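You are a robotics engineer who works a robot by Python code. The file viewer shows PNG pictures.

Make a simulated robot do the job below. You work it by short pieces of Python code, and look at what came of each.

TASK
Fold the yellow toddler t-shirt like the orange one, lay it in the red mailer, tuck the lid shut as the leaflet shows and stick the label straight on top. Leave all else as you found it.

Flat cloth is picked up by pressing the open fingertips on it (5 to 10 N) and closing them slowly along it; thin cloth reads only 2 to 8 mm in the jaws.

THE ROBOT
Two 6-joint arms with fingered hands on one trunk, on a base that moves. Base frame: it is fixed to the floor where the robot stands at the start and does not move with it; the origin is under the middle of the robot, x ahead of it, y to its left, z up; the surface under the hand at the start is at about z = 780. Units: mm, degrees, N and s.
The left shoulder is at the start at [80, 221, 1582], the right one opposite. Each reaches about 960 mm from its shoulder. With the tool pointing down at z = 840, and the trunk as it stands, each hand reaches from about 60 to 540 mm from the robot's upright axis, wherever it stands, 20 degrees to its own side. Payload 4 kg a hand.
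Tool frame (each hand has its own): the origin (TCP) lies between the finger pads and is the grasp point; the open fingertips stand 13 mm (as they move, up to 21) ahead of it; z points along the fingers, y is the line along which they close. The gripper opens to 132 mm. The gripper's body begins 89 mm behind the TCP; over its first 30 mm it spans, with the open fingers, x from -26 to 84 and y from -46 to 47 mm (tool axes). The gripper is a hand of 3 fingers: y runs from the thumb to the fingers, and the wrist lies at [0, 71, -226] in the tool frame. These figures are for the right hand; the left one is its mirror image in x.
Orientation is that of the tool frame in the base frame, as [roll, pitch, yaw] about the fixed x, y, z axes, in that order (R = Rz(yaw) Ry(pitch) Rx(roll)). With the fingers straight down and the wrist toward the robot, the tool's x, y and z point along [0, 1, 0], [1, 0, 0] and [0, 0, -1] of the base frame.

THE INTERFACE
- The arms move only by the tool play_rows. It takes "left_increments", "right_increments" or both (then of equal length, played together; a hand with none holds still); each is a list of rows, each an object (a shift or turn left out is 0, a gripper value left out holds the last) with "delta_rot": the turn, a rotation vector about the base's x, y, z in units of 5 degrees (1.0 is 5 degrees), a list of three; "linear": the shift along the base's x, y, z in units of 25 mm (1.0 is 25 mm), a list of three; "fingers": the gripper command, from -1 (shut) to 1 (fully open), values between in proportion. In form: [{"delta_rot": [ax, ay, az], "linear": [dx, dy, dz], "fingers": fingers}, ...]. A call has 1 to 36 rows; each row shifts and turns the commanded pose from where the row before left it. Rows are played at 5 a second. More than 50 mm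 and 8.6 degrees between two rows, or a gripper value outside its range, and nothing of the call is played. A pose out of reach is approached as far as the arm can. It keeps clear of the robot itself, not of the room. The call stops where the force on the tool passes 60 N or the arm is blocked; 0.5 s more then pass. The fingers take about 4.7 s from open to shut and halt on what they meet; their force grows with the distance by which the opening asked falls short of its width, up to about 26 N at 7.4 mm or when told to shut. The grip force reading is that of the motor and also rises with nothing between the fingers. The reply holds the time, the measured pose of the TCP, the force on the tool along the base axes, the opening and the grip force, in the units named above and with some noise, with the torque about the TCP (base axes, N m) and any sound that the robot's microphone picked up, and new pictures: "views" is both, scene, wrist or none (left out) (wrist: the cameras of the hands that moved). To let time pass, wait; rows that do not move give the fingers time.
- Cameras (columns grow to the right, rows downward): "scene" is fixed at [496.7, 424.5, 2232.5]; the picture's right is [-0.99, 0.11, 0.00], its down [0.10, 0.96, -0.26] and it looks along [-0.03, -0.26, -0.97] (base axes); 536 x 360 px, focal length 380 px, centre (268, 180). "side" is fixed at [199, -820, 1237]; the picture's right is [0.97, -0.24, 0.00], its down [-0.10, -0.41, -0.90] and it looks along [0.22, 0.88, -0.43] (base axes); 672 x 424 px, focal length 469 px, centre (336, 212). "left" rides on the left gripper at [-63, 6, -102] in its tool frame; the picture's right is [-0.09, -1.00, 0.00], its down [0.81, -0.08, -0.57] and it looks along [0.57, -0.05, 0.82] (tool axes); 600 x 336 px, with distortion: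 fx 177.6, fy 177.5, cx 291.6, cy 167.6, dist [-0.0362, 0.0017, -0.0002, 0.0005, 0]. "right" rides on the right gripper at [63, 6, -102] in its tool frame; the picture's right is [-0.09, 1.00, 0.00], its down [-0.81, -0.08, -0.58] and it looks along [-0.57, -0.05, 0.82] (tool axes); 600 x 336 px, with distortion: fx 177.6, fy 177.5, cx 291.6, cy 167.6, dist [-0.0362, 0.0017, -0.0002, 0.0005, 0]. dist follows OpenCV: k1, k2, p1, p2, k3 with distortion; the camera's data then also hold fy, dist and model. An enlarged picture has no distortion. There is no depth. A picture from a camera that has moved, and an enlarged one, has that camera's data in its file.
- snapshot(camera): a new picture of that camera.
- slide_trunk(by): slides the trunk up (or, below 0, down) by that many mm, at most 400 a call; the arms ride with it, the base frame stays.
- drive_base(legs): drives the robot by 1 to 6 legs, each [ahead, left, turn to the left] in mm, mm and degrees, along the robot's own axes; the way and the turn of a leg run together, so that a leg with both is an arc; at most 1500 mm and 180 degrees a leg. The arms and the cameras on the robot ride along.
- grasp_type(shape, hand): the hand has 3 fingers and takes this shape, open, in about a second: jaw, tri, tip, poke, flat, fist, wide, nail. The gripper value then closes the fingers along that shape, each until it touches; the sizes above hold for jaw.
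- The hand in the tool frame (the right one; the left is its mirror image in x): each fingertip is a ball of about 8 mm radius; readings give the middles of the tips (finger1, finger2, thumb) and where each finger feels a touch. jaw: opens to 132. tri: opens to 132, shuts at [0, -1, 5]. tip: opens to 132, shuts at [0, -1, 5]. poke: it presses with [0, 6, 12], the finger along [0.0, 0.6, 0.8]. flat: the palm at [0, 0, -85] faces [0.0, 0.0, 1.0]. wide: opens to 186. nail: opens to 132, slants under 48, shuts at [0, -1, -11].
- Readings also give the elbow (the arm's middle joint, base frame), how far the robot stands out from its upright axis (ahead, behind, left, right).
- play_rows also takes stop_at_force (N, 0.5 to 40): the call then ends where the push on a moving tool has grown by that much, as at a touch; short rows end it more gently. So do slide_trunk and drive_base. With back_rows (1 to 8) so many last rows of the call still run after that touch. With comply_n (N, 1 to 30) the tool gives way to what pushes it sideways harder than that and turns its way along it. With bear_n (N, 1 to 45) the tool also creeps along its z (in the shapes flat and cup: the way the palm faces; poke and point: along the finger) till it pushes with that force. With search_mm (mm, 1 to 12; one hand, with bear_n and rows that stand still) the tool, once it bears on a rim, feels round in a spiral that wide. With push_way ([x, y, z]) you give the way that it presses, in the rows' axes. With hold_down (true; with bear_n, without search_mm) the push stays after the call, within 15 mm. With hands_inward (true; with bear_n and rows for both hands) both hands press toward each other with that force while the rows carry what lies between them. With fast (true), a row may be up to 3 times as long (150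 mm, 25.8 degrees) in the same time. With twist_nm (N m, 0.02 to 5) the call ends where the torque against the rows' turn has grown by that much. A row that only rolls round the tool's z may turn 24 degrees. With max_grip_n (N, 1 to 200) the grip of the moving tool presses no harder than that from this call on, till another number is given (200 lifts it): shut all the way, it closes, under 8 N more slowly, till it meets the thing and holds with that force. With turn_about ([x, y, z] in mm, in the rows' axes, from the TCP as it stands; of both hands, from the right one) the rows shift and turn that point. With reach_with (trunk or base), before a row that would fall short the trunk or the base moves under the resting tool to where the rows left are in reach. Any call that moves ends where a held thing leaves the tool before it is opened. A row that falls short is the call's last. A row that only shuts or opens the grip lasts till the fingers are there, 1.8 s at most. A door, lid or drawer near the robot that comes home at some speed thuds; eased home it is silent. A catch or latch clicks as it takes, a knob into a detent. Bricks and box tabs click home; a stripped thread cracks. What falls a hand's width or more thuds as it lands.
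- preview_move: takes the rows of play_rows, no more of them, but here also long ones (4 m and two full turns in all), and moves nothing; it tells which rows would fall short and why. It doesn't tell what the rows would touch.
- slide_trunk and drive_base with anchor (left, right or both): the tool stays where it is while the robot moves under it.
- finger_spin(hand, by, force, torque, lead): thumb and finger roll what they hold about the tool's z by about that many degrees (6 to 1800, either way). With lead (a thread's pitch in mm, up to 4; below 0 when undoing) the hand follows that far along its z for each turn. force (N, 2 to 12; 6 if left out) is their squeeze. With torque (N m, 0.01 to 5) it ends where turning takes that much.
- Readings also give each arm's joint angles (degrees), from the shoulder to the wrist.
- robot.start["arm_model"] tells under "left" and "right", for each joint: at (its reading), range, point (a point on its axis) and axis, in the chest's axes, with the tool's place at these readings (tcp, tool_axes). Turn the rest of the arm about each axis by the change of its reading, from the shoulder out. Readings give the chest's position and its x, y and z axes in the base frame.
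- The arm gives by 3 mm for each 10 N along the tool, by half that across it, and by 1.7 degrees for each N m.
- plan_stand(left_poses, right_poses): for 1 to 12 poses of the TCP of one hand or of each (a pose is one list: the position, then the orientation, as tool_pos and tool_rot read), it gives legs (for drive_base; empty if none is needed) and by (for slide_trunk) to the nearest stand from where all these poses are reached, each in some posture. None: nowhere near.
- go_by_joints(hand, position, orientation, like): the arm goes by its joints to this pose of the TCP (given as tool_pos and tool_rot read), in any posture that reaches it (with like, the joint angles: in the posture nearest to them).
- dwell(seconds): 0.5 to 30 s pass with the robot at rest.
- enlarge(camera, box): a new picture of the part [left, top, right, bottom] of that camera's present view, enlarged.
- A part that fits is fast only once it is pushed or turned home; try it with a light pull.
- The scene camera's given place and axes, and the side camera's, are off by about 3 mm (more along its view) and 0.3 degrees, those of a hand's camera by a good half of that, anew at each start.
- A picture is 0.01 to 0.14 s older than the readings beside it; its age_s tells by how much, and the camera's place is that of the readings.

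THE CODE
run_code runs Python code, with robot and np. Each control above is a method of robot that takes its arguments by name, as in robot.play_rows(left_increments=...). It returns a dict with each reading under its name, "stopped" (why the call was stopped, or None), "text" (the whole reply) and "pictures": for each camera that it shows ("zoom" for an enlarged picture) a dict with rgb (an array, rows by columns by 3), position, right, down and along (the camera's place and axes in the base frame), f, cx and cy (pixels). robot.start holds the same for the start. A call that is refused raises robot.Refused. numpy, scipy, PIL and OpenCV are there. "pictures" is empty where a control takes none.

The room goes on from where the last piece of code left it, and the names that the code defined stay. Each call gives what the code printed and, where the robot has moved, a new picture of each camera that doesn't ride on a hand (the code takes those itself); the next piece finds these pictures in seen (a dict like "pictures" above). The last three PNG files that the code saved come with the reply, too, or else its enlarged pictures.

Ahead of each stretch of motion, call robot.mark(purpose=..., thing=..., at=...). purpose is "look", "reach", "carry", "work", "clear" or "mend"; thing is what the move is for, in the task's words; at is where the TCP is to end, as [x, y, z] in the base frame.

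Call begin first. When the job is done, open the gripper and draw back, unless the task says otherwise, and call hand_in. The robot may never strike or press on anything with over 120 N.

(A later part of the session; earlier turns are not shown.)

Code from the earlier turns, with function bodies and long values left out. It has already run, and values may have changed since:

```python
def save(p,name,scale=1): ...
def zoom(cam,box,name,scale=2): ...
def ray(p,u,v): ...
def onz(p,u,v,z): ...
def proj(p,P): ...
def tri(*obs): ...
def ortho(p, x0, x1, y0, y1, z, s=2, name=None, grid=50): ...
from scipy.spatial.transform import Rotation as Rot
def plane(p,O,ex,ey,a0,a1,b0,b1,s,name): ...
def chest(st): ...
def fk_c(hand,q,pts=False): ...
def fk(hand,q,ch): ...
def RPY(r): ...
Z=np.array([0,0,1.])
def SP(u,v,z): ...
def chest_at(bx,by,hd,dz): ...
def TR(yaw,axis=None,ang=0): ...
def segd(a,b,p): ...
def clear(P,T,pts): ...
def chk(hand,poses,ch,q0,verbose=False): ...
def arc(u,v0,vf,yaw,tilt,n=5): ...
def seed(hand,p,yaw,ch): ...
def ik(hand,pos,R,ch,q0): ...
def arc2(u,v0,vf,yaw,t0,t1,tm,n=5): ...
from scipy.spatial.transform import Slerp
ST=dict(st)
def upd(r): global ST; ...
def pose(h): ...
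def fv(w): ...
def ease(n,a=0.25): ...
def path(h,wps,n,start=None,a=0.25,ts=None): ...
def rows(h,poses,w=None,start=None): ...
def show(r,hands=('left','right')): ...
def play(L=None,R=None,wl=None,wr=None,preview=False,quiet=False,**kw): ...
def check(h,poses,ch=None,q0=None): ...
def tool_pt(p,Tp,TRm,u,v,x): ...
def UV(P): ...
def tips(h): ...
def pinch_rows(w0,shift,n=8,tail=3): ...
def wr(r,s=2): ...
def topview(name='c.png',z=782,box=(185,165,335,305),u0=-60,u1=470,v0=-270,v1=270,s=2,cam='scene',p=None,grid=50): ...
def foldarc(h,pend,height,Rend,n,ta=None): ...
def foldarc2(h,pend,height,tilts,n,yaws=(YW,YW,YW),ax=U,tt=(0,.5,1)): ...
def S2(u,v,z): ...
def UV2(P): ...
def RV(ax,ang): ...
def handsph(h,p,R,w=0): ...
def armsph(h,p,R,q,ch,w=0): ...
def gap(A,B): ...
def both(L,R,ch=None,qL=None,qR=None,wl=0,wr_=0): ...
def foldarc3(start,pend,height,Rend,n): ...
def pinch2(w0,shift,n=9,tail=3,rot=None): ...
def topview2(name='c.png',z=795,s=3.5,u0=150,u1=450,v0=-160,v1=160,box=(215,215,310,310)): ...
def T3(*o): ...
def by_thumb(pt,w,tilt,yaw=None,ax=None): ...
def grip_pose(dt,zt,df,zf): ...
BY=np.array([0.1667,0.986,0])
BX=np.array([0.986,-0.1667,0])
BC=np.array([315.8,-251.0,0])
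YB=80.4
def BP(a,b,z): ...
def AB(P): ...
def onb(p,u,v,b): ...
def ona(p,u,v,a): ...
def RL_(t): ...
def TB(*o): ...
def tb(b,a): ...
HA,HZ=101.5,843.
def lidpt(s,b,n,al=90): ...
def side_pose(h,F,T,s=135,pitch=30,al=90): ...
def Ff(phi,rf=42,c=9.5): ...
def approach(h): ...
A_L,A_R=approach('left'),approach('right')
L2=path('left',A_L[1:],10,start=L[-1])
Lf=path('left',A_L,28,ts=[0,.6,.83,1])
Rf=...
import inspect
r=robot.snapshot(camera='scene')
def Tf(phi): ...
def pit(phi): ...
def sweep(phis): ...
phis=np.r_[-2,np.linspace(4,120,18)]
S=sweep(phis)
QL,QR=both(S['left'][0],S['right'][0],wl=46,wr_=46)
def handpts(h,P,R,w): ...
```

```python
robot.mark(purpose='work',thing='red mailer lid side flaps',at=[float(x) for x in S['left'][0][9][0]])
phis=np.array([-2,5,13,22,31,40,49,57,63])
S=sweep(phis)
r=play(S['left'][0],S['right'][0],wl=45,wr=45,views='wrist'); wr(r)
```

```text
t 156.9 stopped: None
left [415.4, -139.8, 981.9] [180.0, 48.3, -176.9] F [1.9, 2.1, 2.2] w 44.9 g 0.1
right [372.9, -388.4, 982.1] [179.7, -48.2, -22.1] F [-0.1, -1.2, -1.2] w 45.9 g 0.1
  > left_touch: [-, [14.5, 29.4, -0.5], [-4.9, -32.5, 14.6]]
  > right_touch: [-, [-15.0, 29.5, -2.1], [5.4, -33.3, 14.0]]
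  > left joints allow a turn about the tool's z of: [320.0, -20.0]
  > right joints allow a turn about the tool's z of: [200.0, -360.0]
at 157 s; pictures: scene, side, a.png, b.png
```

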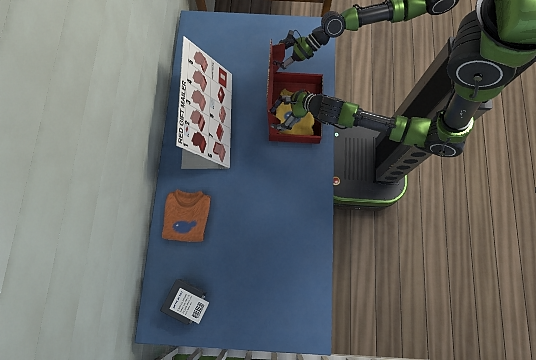

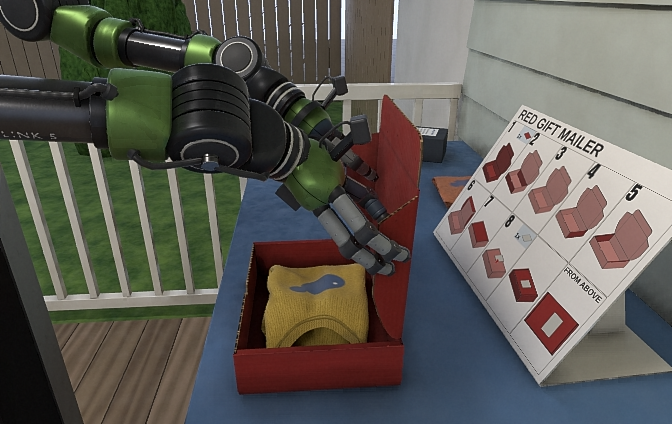

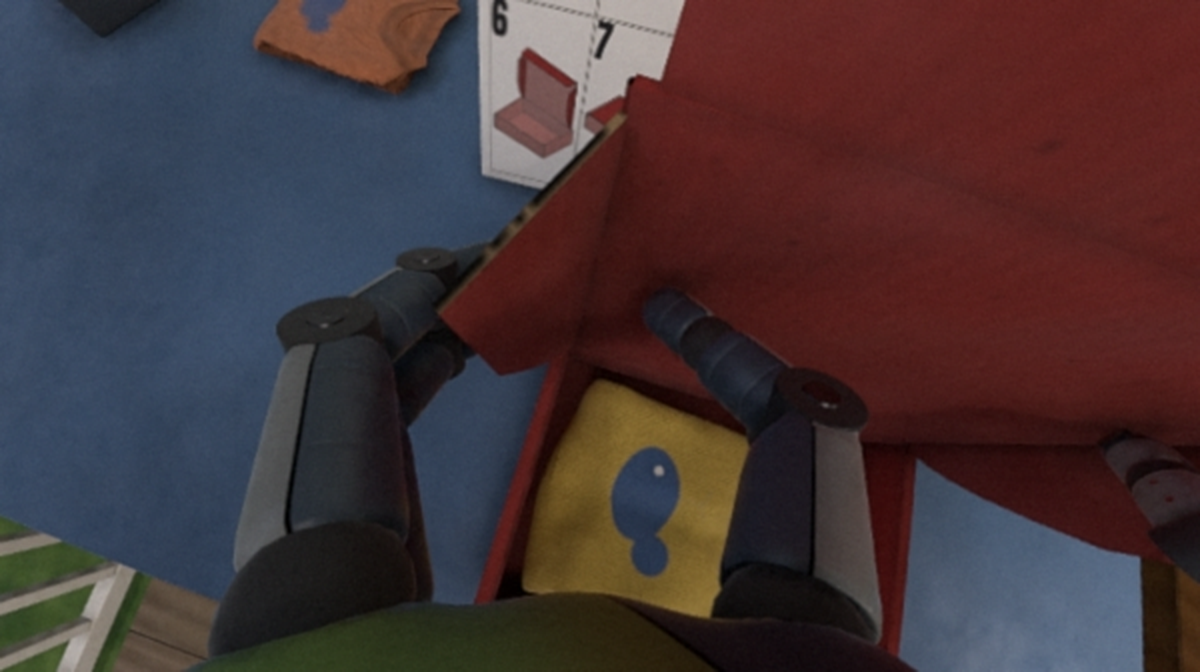

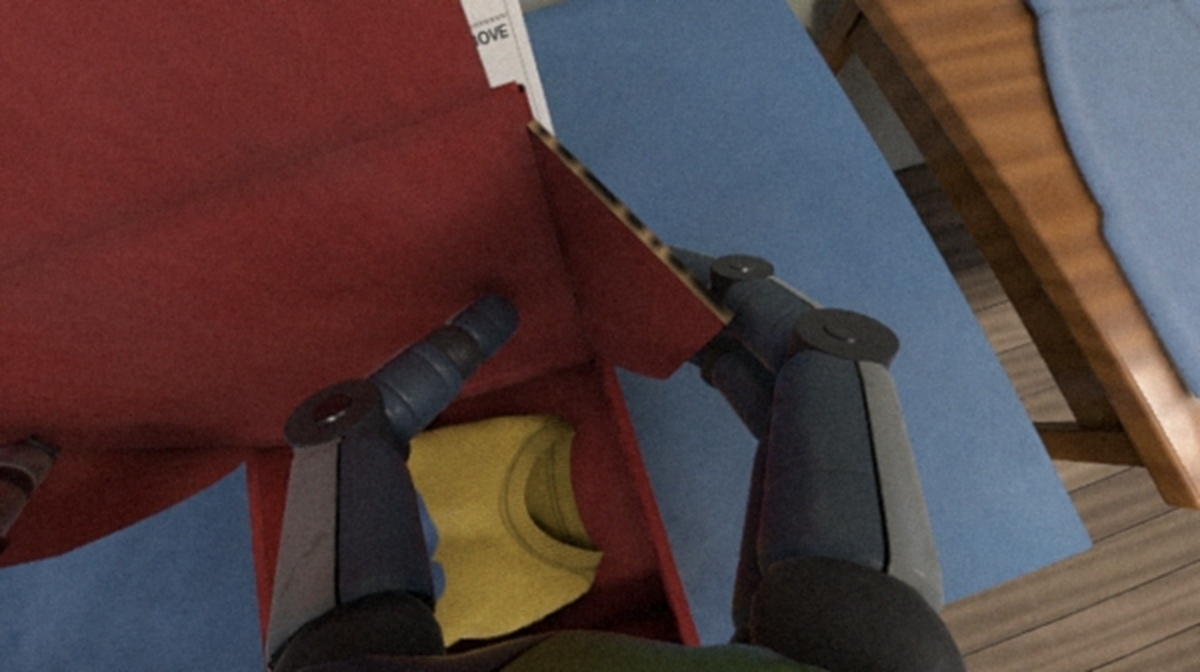

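```python
phis=np.array([69,78,87,96,104,110,114])
S=sweep(phis)
robot.mark(purpose='work',thing='red mailer lid side flaps',at=[float(x) for x in S['left'][0][-1][0]])
r=play(S['left'][0],S['right'][0],wl=45,wr=45,views='wrist'); wr(r); W1=r['pictures']
```

```text
t 159.0 stopped: None
left [394.3, -174.1, 980.5] [179.6, 47.9, 173.3] F [2.4, 4.1, 3.2] w 46.6 g 0.1
right [364.4, -349.2, 980.3] [-179.5, -48.0, -13.1] F [-0.7, -3.3, 0.4] w 45.1 g 0.1
  > left_touch: [[-13.2, 29.5, 7.5], [10.2, 21.9, 6.8], -]
  > right_touch: [[12.7, 29.0, 7.6], [-10.5, 22.8, 6.6], -]
  > left joints allow a turn about the tool's z of: [310.0, -30.0]
  > right joints allow a turn about the tool's z of: [30.0, -300.0]
at 159 s; pictures: scene, side, a.png, b.png
```

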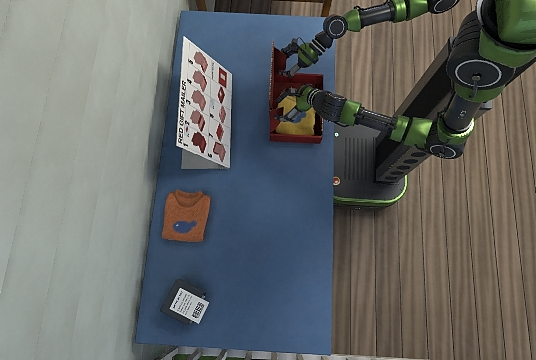

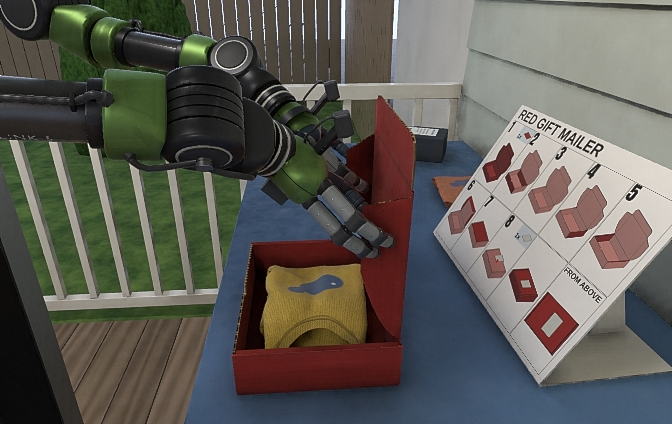

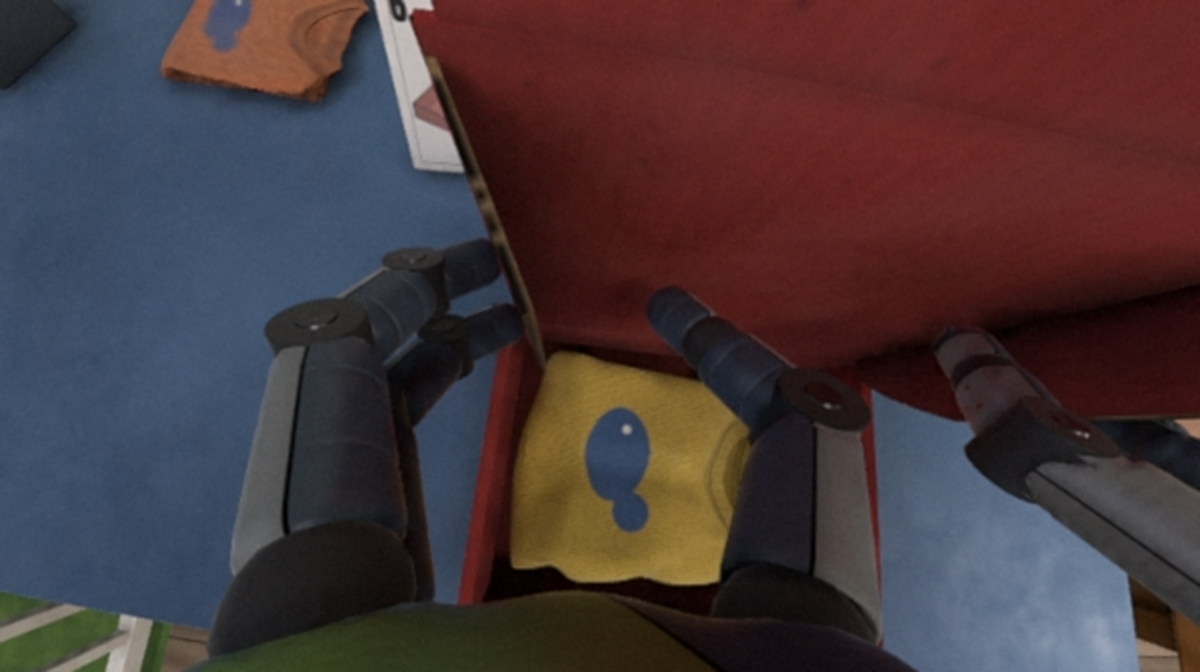

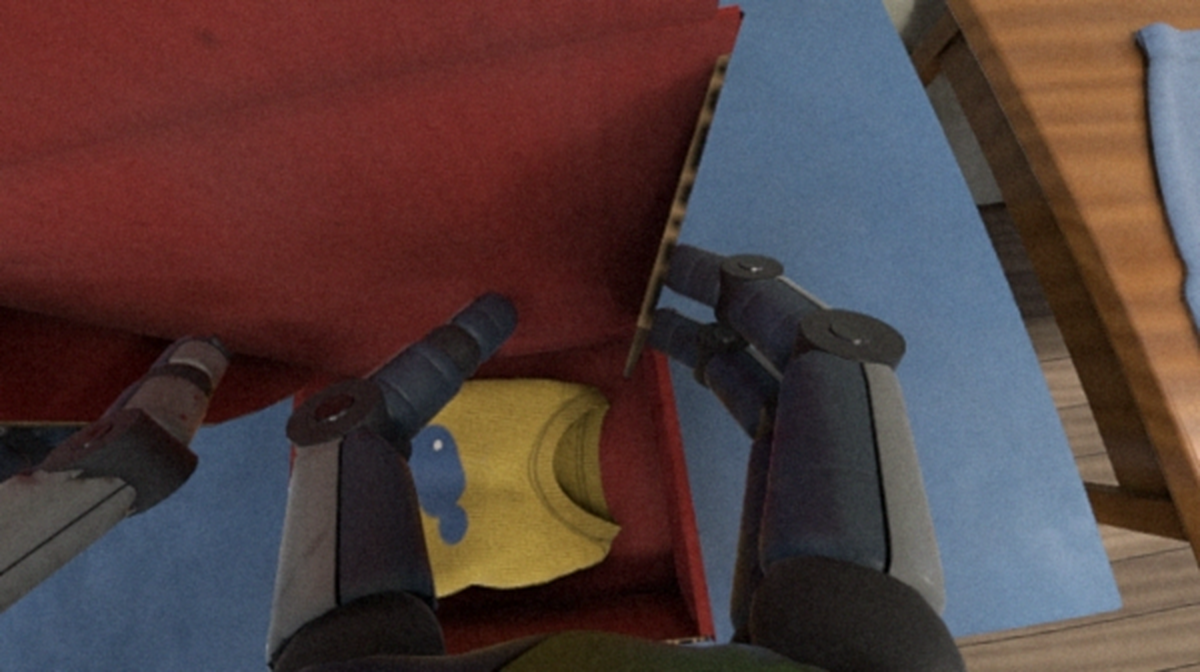

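```python
phis=np.array([108,98,90])
S=sweep(phis)
robot.mark(purpose='work',thing='red mailer lid side flaps',at=[float(x) for x in S['left'][0][-1][0]])
r=play(S['left'][0],S['right'][0],wl=45,wr=45,views='wrist'); wr(r); W2=r['pictures']
```

```text
t 160.2 stopped: None
left [401.6, -158.5, 980.5] [-179.6, 47.9, -179.9] F [1.6, -0.2, 2.7] w 43.5 g 0.0
right [366.5, -367.1, 980.6] [179.9, -47.9, -19.0] F [-0.5, 0.6, -1.3] w 42.8 g 0.0
  > left_touch: [[-11.2, 20.2, 3.6], -, -]
  > right_touch: [[10.5, 20.7, 4.3], -, -]
  > left joints allow a turn about the tool's z of: [320.0, -20.0]
  > right joints allow a turn about the tool's z of: [200.0, -360.0]
at 160 s; pictures: scene, side, a.png, b.png
```

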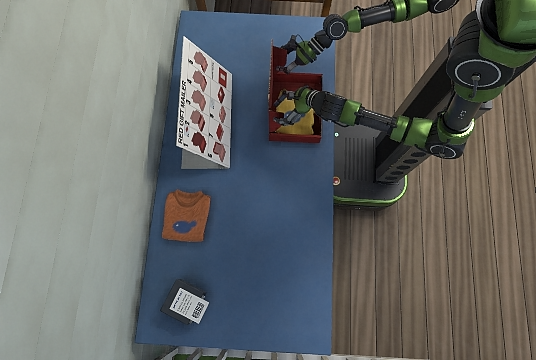

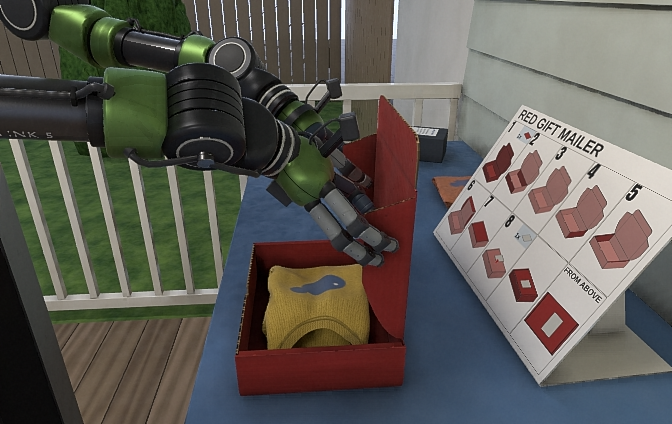

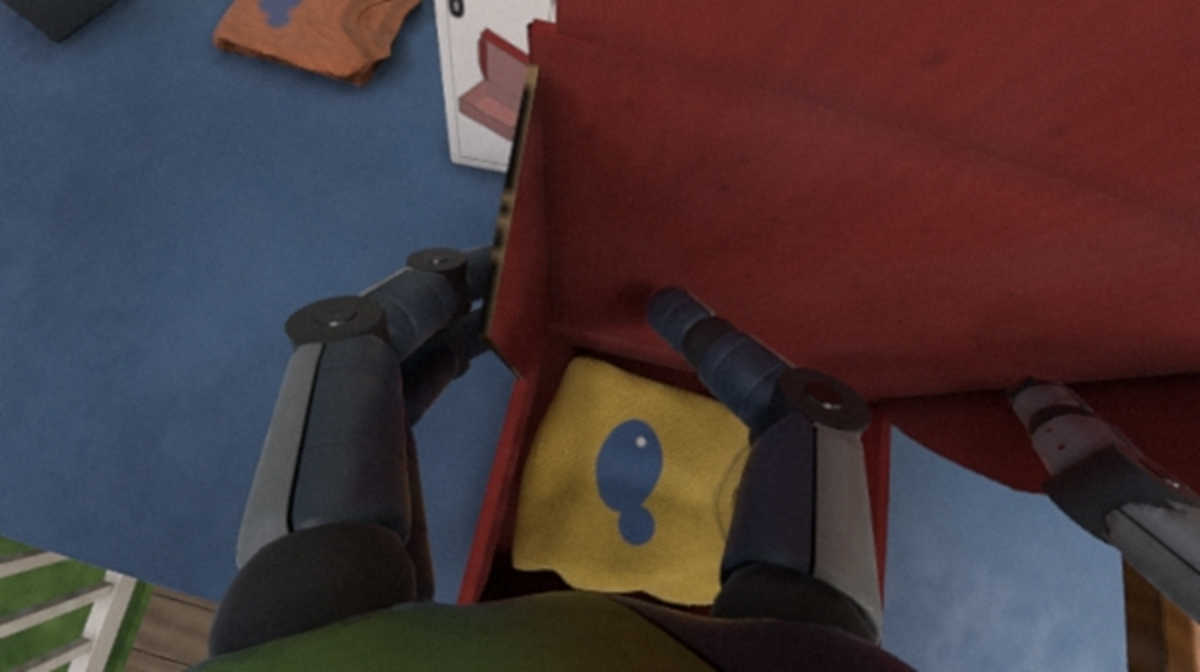

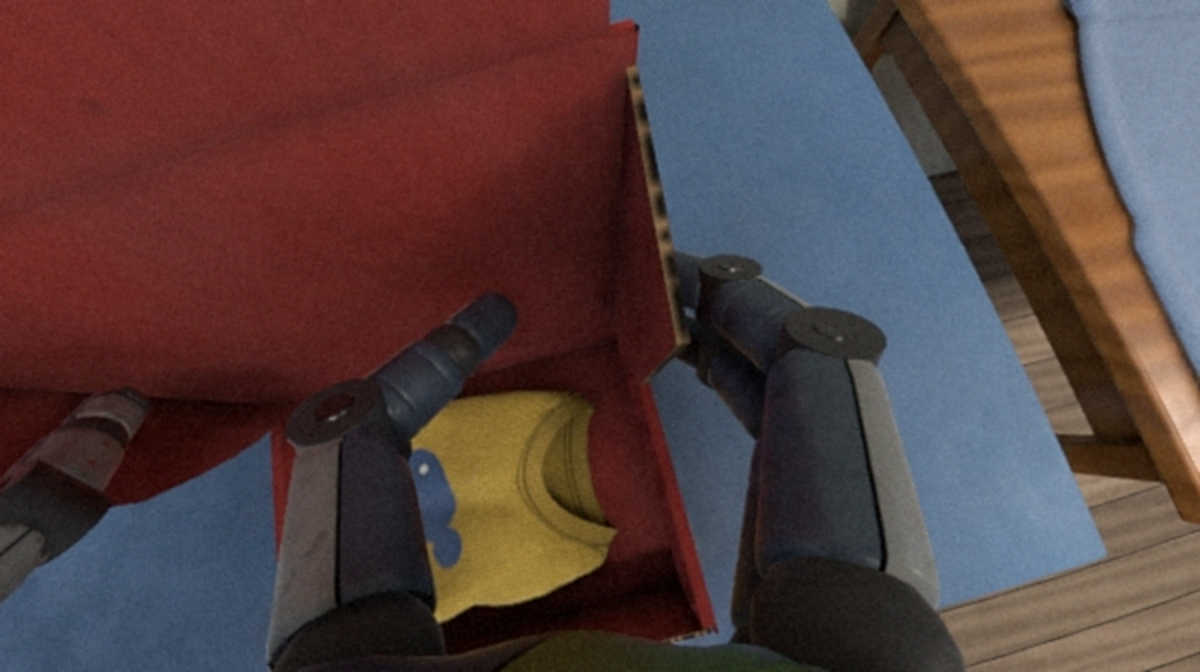

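```python
for W in (W1,W2):
    pass
print('now L corner',AB(onz(W2['left'],487/2,336/2,1017)),'crease top',AB(onz(W2['left'],533/2,66/2,1036)))
print('now R corner',AB(onz(W2['right'],684/2,343/2,1017)),'crease top',AB(onz(W2['right'],633/2,68/2,1036)))
print('prev L',AB(onz(W1['left'],528/2,318/2,1017)),AB(onz(W1['left'],432/2,58/2,1036)))
for h in ('left','right'):
    print(h,[AB(np.array(t)).round(1) for t in tips(h)])
r=robot.dwell(seconds=0.5); upd(r); show(r)
z=robot.enlarge(camera='scene',box=[250,30,350,150]); save(z['pictures']['zoom'],'a.png',1)
z=robot.enlarge(camera='side',box=[220,80,460,410]); save(z['pictures']['zoom'],'b.png',1)
```

```text
now L corner [  47.8  126.  1017. ] crease top [ 103.4  128.8 1036. ]
now R corner [  46.2 -126.5 1017. ] crease top [ 102.8 -128.6 1036. ]
prev L [  51.   102.8 1017. ] [ 100.   129.4 1036. ]
left [array([ 76.4, 134.6, 985.6]), array([ 60.6, 134.1, 967.1]), array([ 77.,  75., 978.])]
right [array([  76.1, -134.7,  986.1]), array([  60.2, -134.6,  968.2]), array([ 77.5, -75.7, 978.2])]
t 161.7 stopped: None
left [401.6, -158.4, 980.4] [-179.7, 47.9, 179.9] F [1.4, -0.8, 2.7] w 46.1 g 0.0
right [366.5, -367.0, 980.6] [179.7, -47.9, -18.8] F [-0.6, 1.6, -1.0] w 44.9 g 0.0
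  > left_mean force: [1.43, -0.88, 2.74]
  > left_touch: [-, [11.3, 24.1, 4.1], -]
  > right_mean force: [-0.4, 1.38, -1.12]
  > right_touch: [-, [-12.5, 25.1, 4.1], -]
at 162 s; pictures: scene, side, a.png, b.png
```

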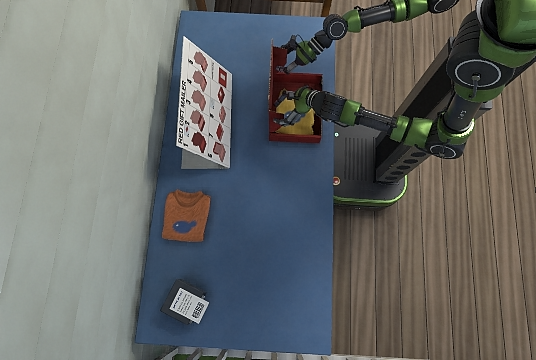

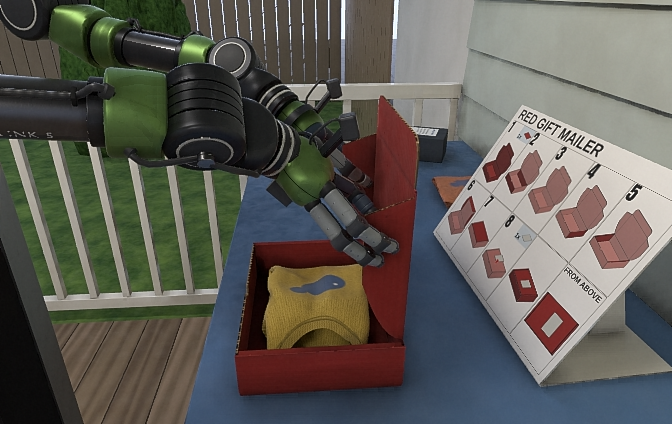

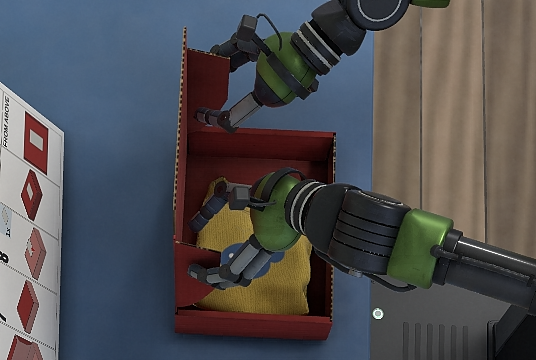

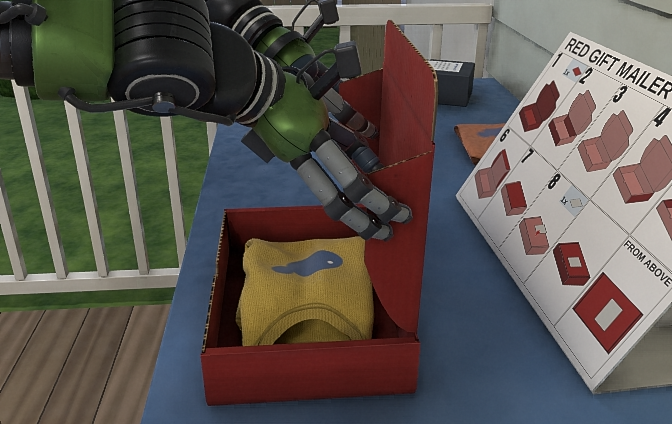

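```python
r=robot.snapshot(camera='left'); PL=r['pictures']['left']
r=robot.snapshot(camera='right'); PR=r['pictures']['right']
plane(PL,BP(101.5,0,0),-BY,Z,-150,60,960,1120,4,'a.png')
plane(PR,BP(101.5,0,0),-BY,Z,-60,150,960,1120,4,'b.png')
z=robot.enlarge(camera='side',box=[340,85,440,235]); Zs=z['pictures']['zoom']; save(Zs,'c.png',1)
```

```text
at 162 s; pictures: a.png, b.png, c.png
```

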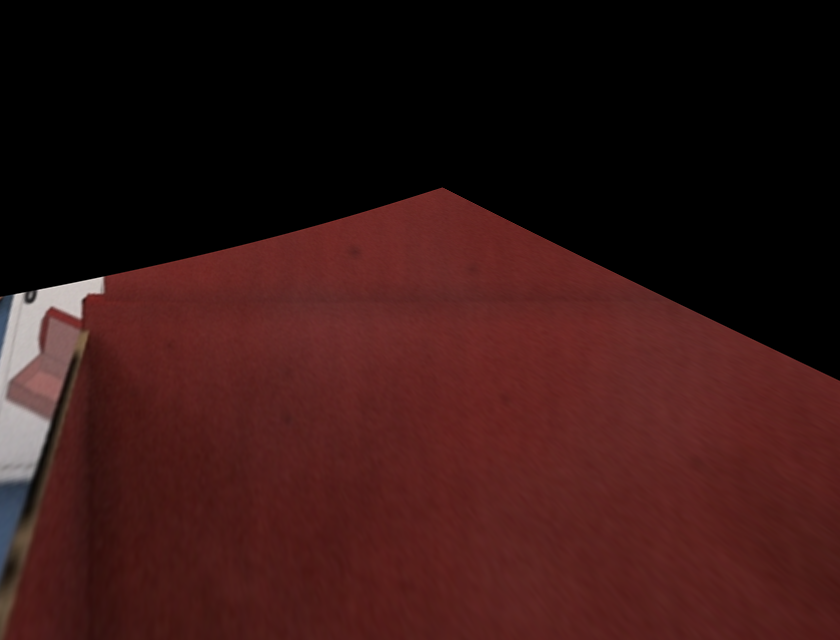

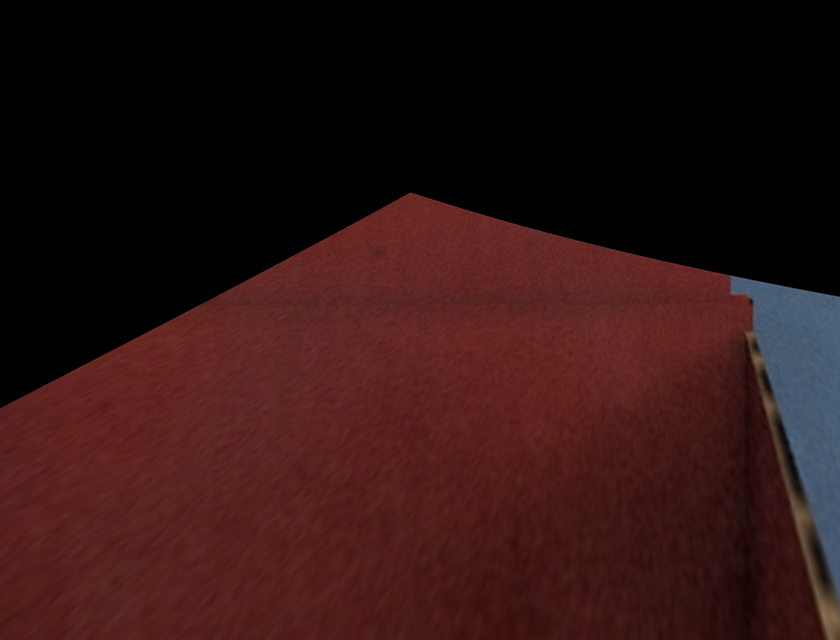

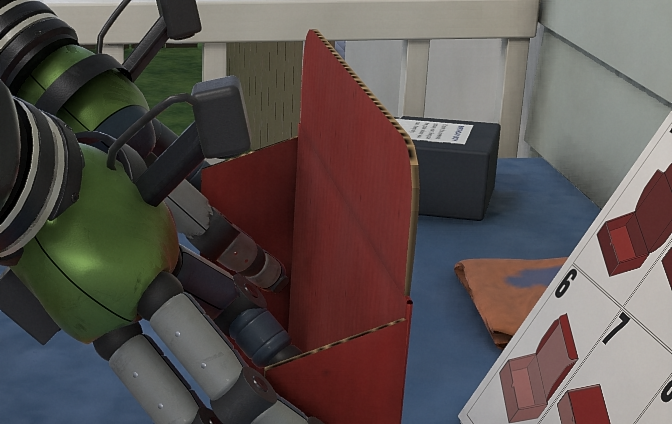

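```python
uv=proj(PR,BP(101.5,-60+0*0,0))  # dummy
def px(p,P): return proj(p,P)[0]
sR=px(PR,BP(101.5,-(752/4-60),1120-294/4)); print(sR)
print('shoulder R',TB((PR,sR[0],sR[1],1),(Zs,409,301,1)))
sR2=px(PR,BP(101.5,-(750/4-60),1120-332/4))
print('flap root R',TB((PR,sR2[0],sR2[1],1),(Zs,405,320,1)))
print('flap corner R',TB((PR,684,343,2),(Zs,266,367,1)))
print('flap corner L',TB((PL,487,336,2),(Zs,202,169,1)))
for u,v in [(312,29),(360,87),(395,125),(414,150),(418,175)]: print(u,v,AB(ona(Zs,u,v,102)))
z=robot.enlarge(camera='side',box=[225,300,425,410]); Z2=z['pictures']['zoom']; save(Z2,'a.png',2)
z=robot.enlarge(camera='scene',box=[262,65,332,150]); Z3=z['pictures']['zoom']; save(Z3,'b.png',2)
for P,nm in ((Z2,'side'),(Z3,'scene')):
    print(nm,[ (proj(P,BP(a,b,zz))[0]*2).round() for a,b,zz in [(-102,-139,843),(102,-139,843),(-102,-139,780),(102,-139,780),(-102,139,843),(102,139,843)]])
```

```text
[318.6  10.4]
shoulder R (array([  99.6, -128.1, 1045.4]), [2.0, 2.0])
flap root R (array([  98.8, -127.3, 1037. ]), [1.8, 1.8])
flap corner R (array([  45.7, -126.2, 1017.2]), [0.5, 0.5])
flap corner L (array([  45. ,  125.6, 1018.8]), [2.5, 2.5])
312 29 [ 102.   132.1 1093. ]
360 87 [ 102.    -0.4 1093.8]
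395 125 [ 102.   -71.5 1095.8]
414 150 [ 102.  -104.4 1095.2]
418 175 [ 102.  -113.2 1088.2]
side [array([105., 421.]), array([1235.,  363.]), array([134., 683.]), array([1213.,  621.]), array([ 223., -334.]), array([1008., -362.])]
scene [array([743.,  80.]), array([321.,  57.]), array([726., 147.]), array([320., 124.]), array([728., 618.]), array([286., 592.])]
at 162 s; pictures: a.png, b.png
```

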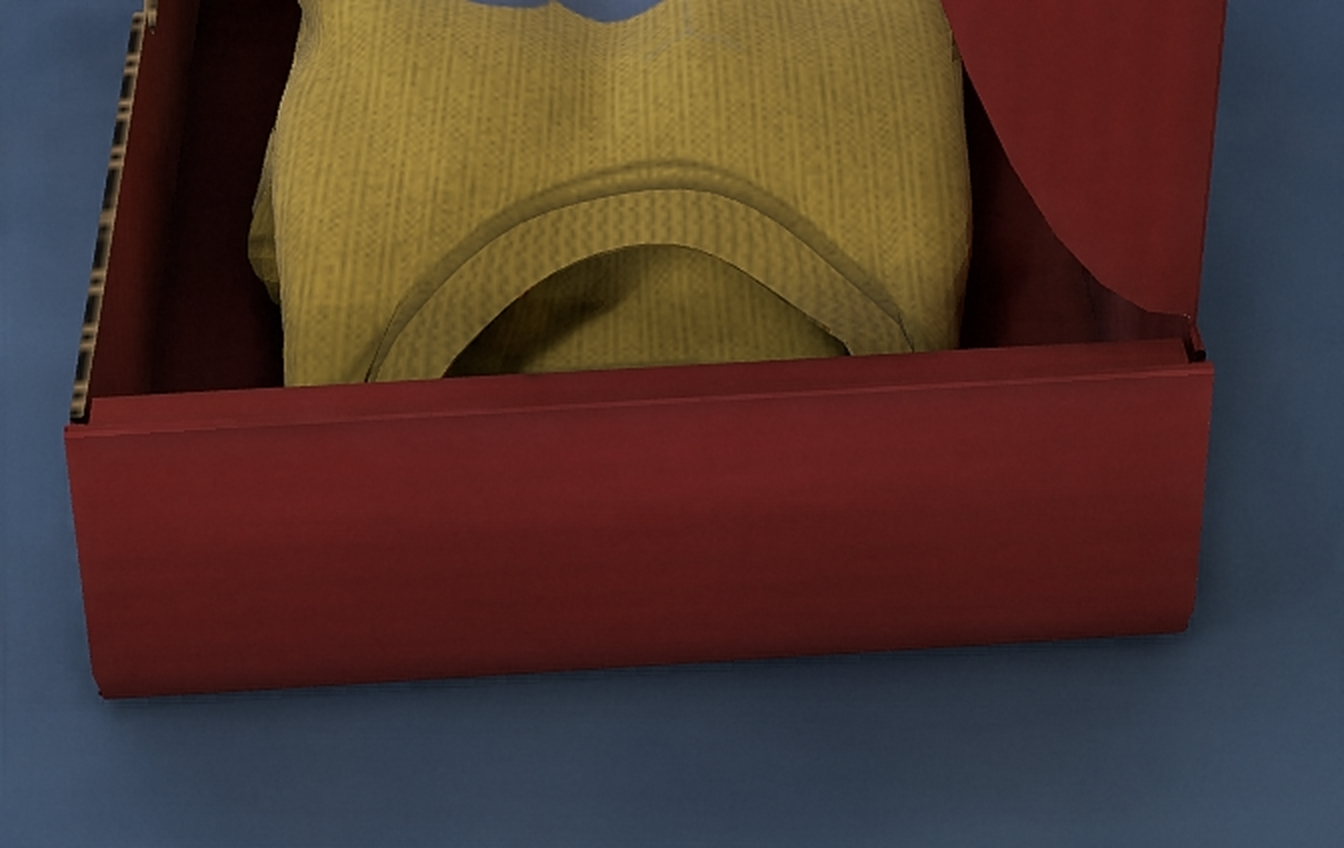

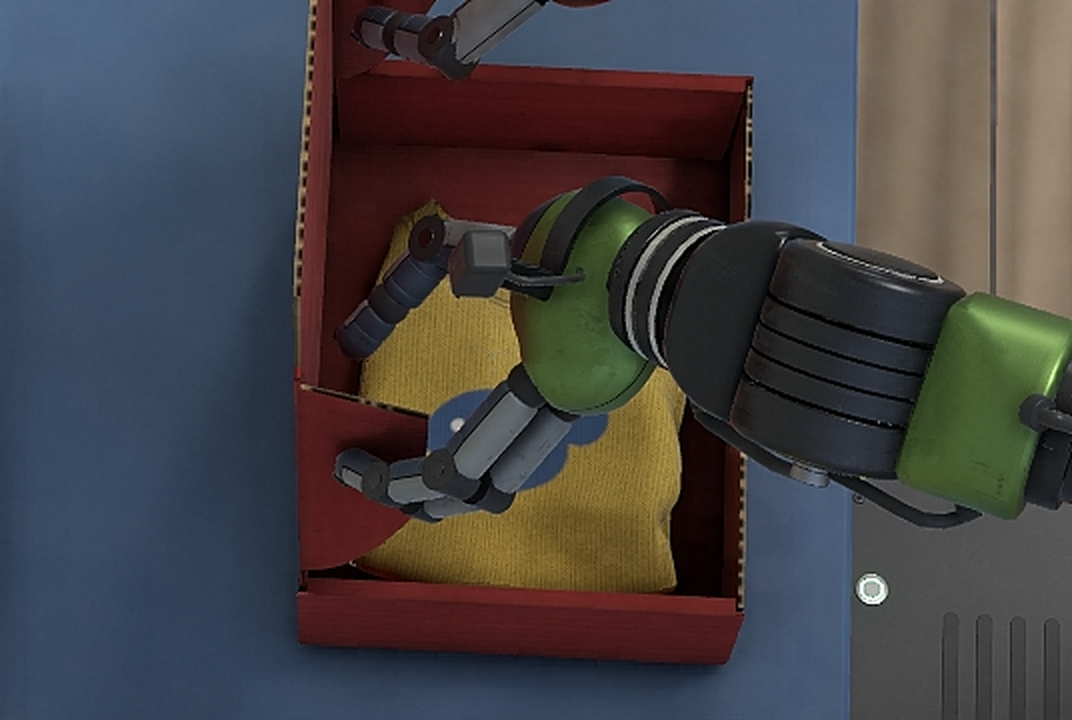

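```python
print('FR top tri',TB((Z2,65,430,2),(Z3,753,77,2)))
print('FR top side',AB(onz(Z2,65/2,430/2,843)),'BR',AB(onz(Z2,1213/2,367/2,843)),'FRb',AB(onz(Z2,102/2,697/2,780)),'BRb',AB(onz(Z2,1188/2,630/2,780)))
print('scene',[AB(onz(Z3,u/2,v/2,843)) for u,v in [(753,77),(742,612),(299,590)]])
save(PR,'a.png',2); save(PL,'b.png',2)
print('wristR',AB(onz(PR,716/2,630/2,843)))
print(BC,BX,BY,YB,HA,HZ)
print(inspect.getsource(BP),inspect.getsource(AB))
```

```text
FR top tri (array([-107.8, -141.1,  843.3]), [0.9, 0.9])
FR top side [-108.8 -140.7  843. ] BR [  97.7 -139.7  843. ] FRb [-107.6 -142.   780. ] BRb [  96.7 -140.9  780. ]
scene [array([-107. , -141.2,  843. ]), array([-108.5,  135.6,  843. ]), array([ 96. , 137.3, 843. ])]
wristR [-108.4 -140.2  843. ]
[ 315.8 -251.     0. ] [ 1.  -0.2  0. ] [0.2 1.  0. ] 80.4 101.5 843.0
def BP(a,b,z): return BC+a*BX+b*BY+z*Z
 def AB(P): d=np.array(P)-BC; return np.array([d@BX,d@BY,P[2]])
at 162 s; pictures: a.png, b.png
```

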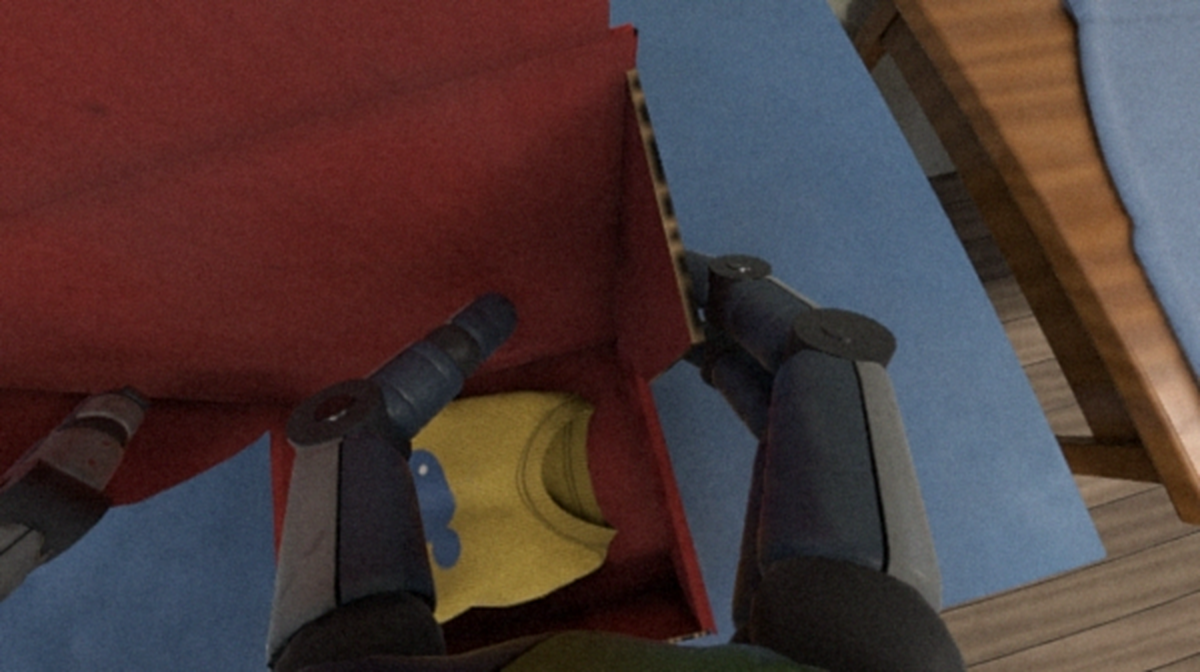

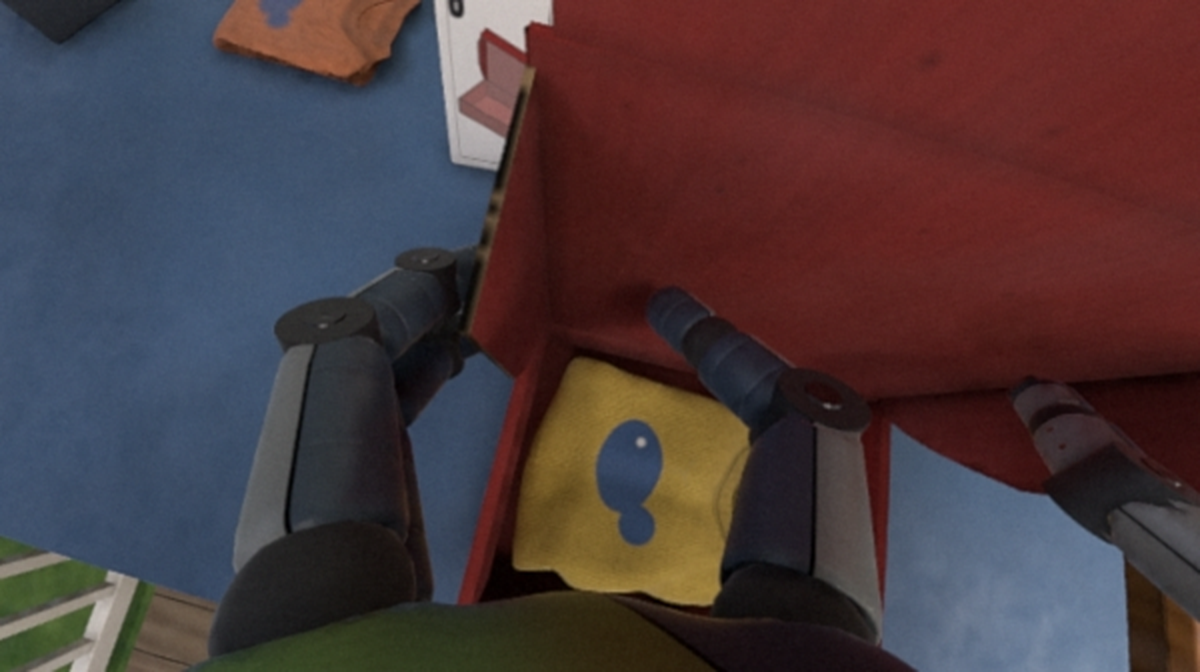

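```python
BC0=BC.copy(); BC=BC-5.7*BX-1.3*BY
robot.mark(purpose='clear',thing='red mailer lid side flaps',at=[float(x) for x in pose('left')[0]])
pl,Rl=pose('left'); pr,Rr=pose('right')
L=[(pl+(-2*BX+1.5*BY)*k,Rl) for k in (1,2,3)]; Rr_=[(pr+(-2*BX-1.5*BY)*k,Rr) for k in (1,2,3)]
r=play(L,Rr_,wl=[52,58,62],wr=[52,58,62],views='wrist'); wr(r); W3=r['pictures']
```

```text
t 162.9 stopped: None
left [396.6, -153.0, 980.2] [-179.7, 47.9, 179.9] F [2.2, -1.6, 3.0] w 62.4 g 0.1
right [359.9, -370.2, 980.3] [179.9, -47.9, -18.9] F [0.3, 1.8, -0.4] w 62.4 g 0.0
  > left_touch: [-, [13.5, 34.1, 1.4], -]
  > right_touch: [-, [-14.9, 35.2, 2.3], -]
  > left joints allow a turn about the tool's z of: [320.0, -20.0]
  > right joints allow a turn about the tool's z of: [30.0, -320.0]
at 163 s; pictures: scene, side, a.png, b.png
```

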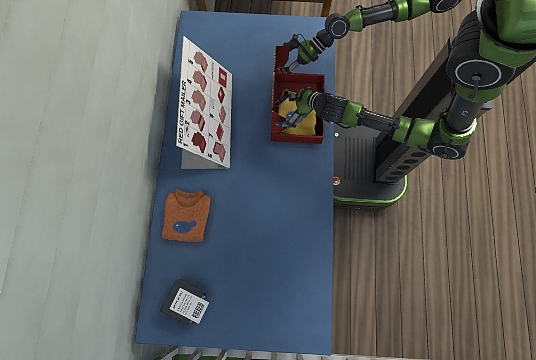

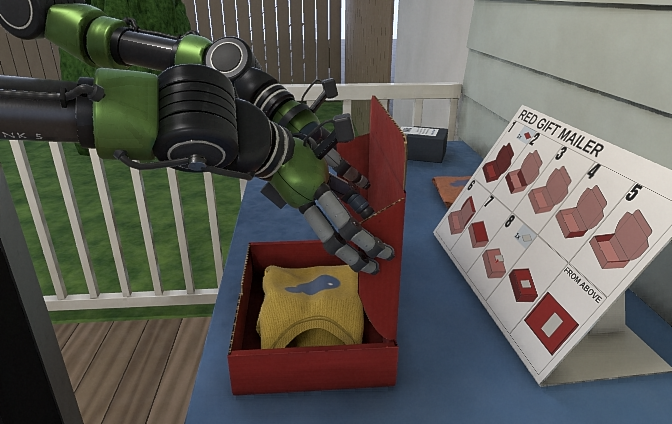

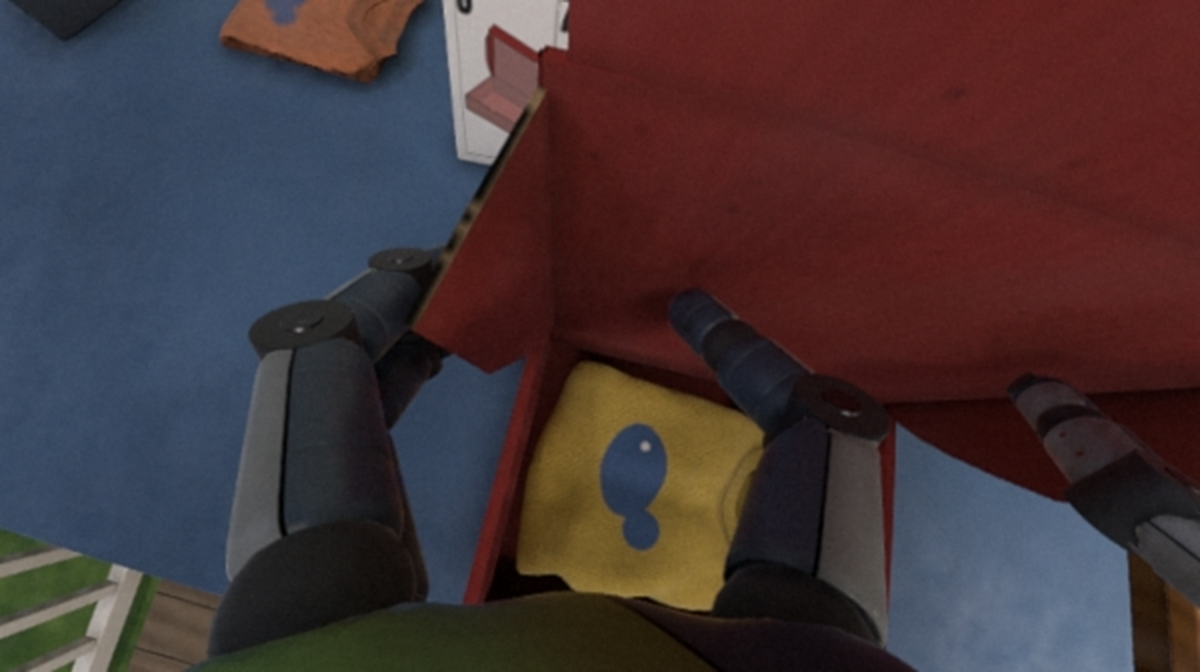

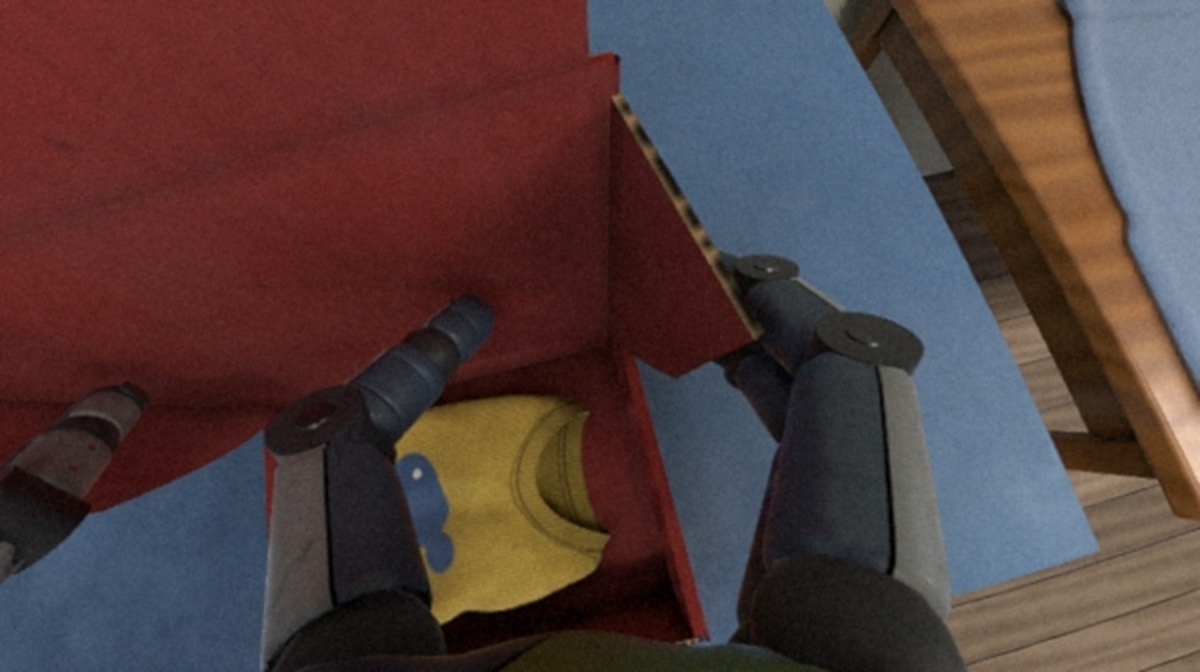

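```python
z=robot.enlarge(camera='side',box=[220,300,420,410]); Z2=z['pictures']['zoom']; save(Z2,'a.png',2)
z=robot.enlarge(camera='scene',box=[262,65,332,150]); Z3=z['pictures']['zoom']; save(Z3,'b.png',2)
z=robot.enlarge(camera='side',box=[330,85,430,235]); Zs=z['pictures']['zoom']; save(Zs,'c.png',1)
print('L corner',AB(onz(W3['left'],413/2,326/2,1017.5)),'root',AB(onz(W3['left'],541/2,91/2,1037)))
print('R corner',AB(onz(W3['right'],758/2,336/2,1017.5)),'root',AB(onz(W3['right'],617/2,96/2,1037)))
for h in ('left','right'):
    print(h,[AB(np.array(t)).round(1) for t in tips(h)])
print([k for k in ST.keys()])
```

```text
L corner [  45.9  148.2 1017.5] root [  96.   130.9 1037. ]
R corner [  43.6 -145.2 1017.5] root [  95.1 -125.8 1037. ]
left [array([ 74.6, 151.5, 985.8]), array([ 58.4, 151.4, 967.7]), array([ 77.8,  72. , 977.8])]
right [array([  74.7, -148.2,  986. ]), array([  57.9, -148.4,  968.2]), array([ 78.2, -70.2, 977.6])]
['stopped', 'text', 'time_s', 'left_tool_pos', 'left_tool_rot', 'left_wrist_force', 'left_ft_torque', 'left_grip_width', 'left_grasp_force', 'left_shape', 'left_fingertips', 'left_joint angles', 'left_elbow', 'right_tool_pos', 'right_tool_rot', 'right_wrist_force', 'right_ft_torque', 'right_grip_width', 'right_grasp_force', 'right_shape', 'right_fingertips', 'right_joint angles', 'right_elbow', 'trunk travel left (down, up)', 'robot x, y, heading', 'stands out', 'chest position', 'chest axes', 'pictures', 'arm_model', "left joints allow a turn about the tool's z of", "right joints allow a turn about the tool's z of", 'left_mean force', 'right_mean force', 'stopped in row 4 (left hand)', 'stopped in row 7 (left hand)', 'left_touch', 'right_touch']
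at 163 s; pictures: a.png, b.png, c.png
```

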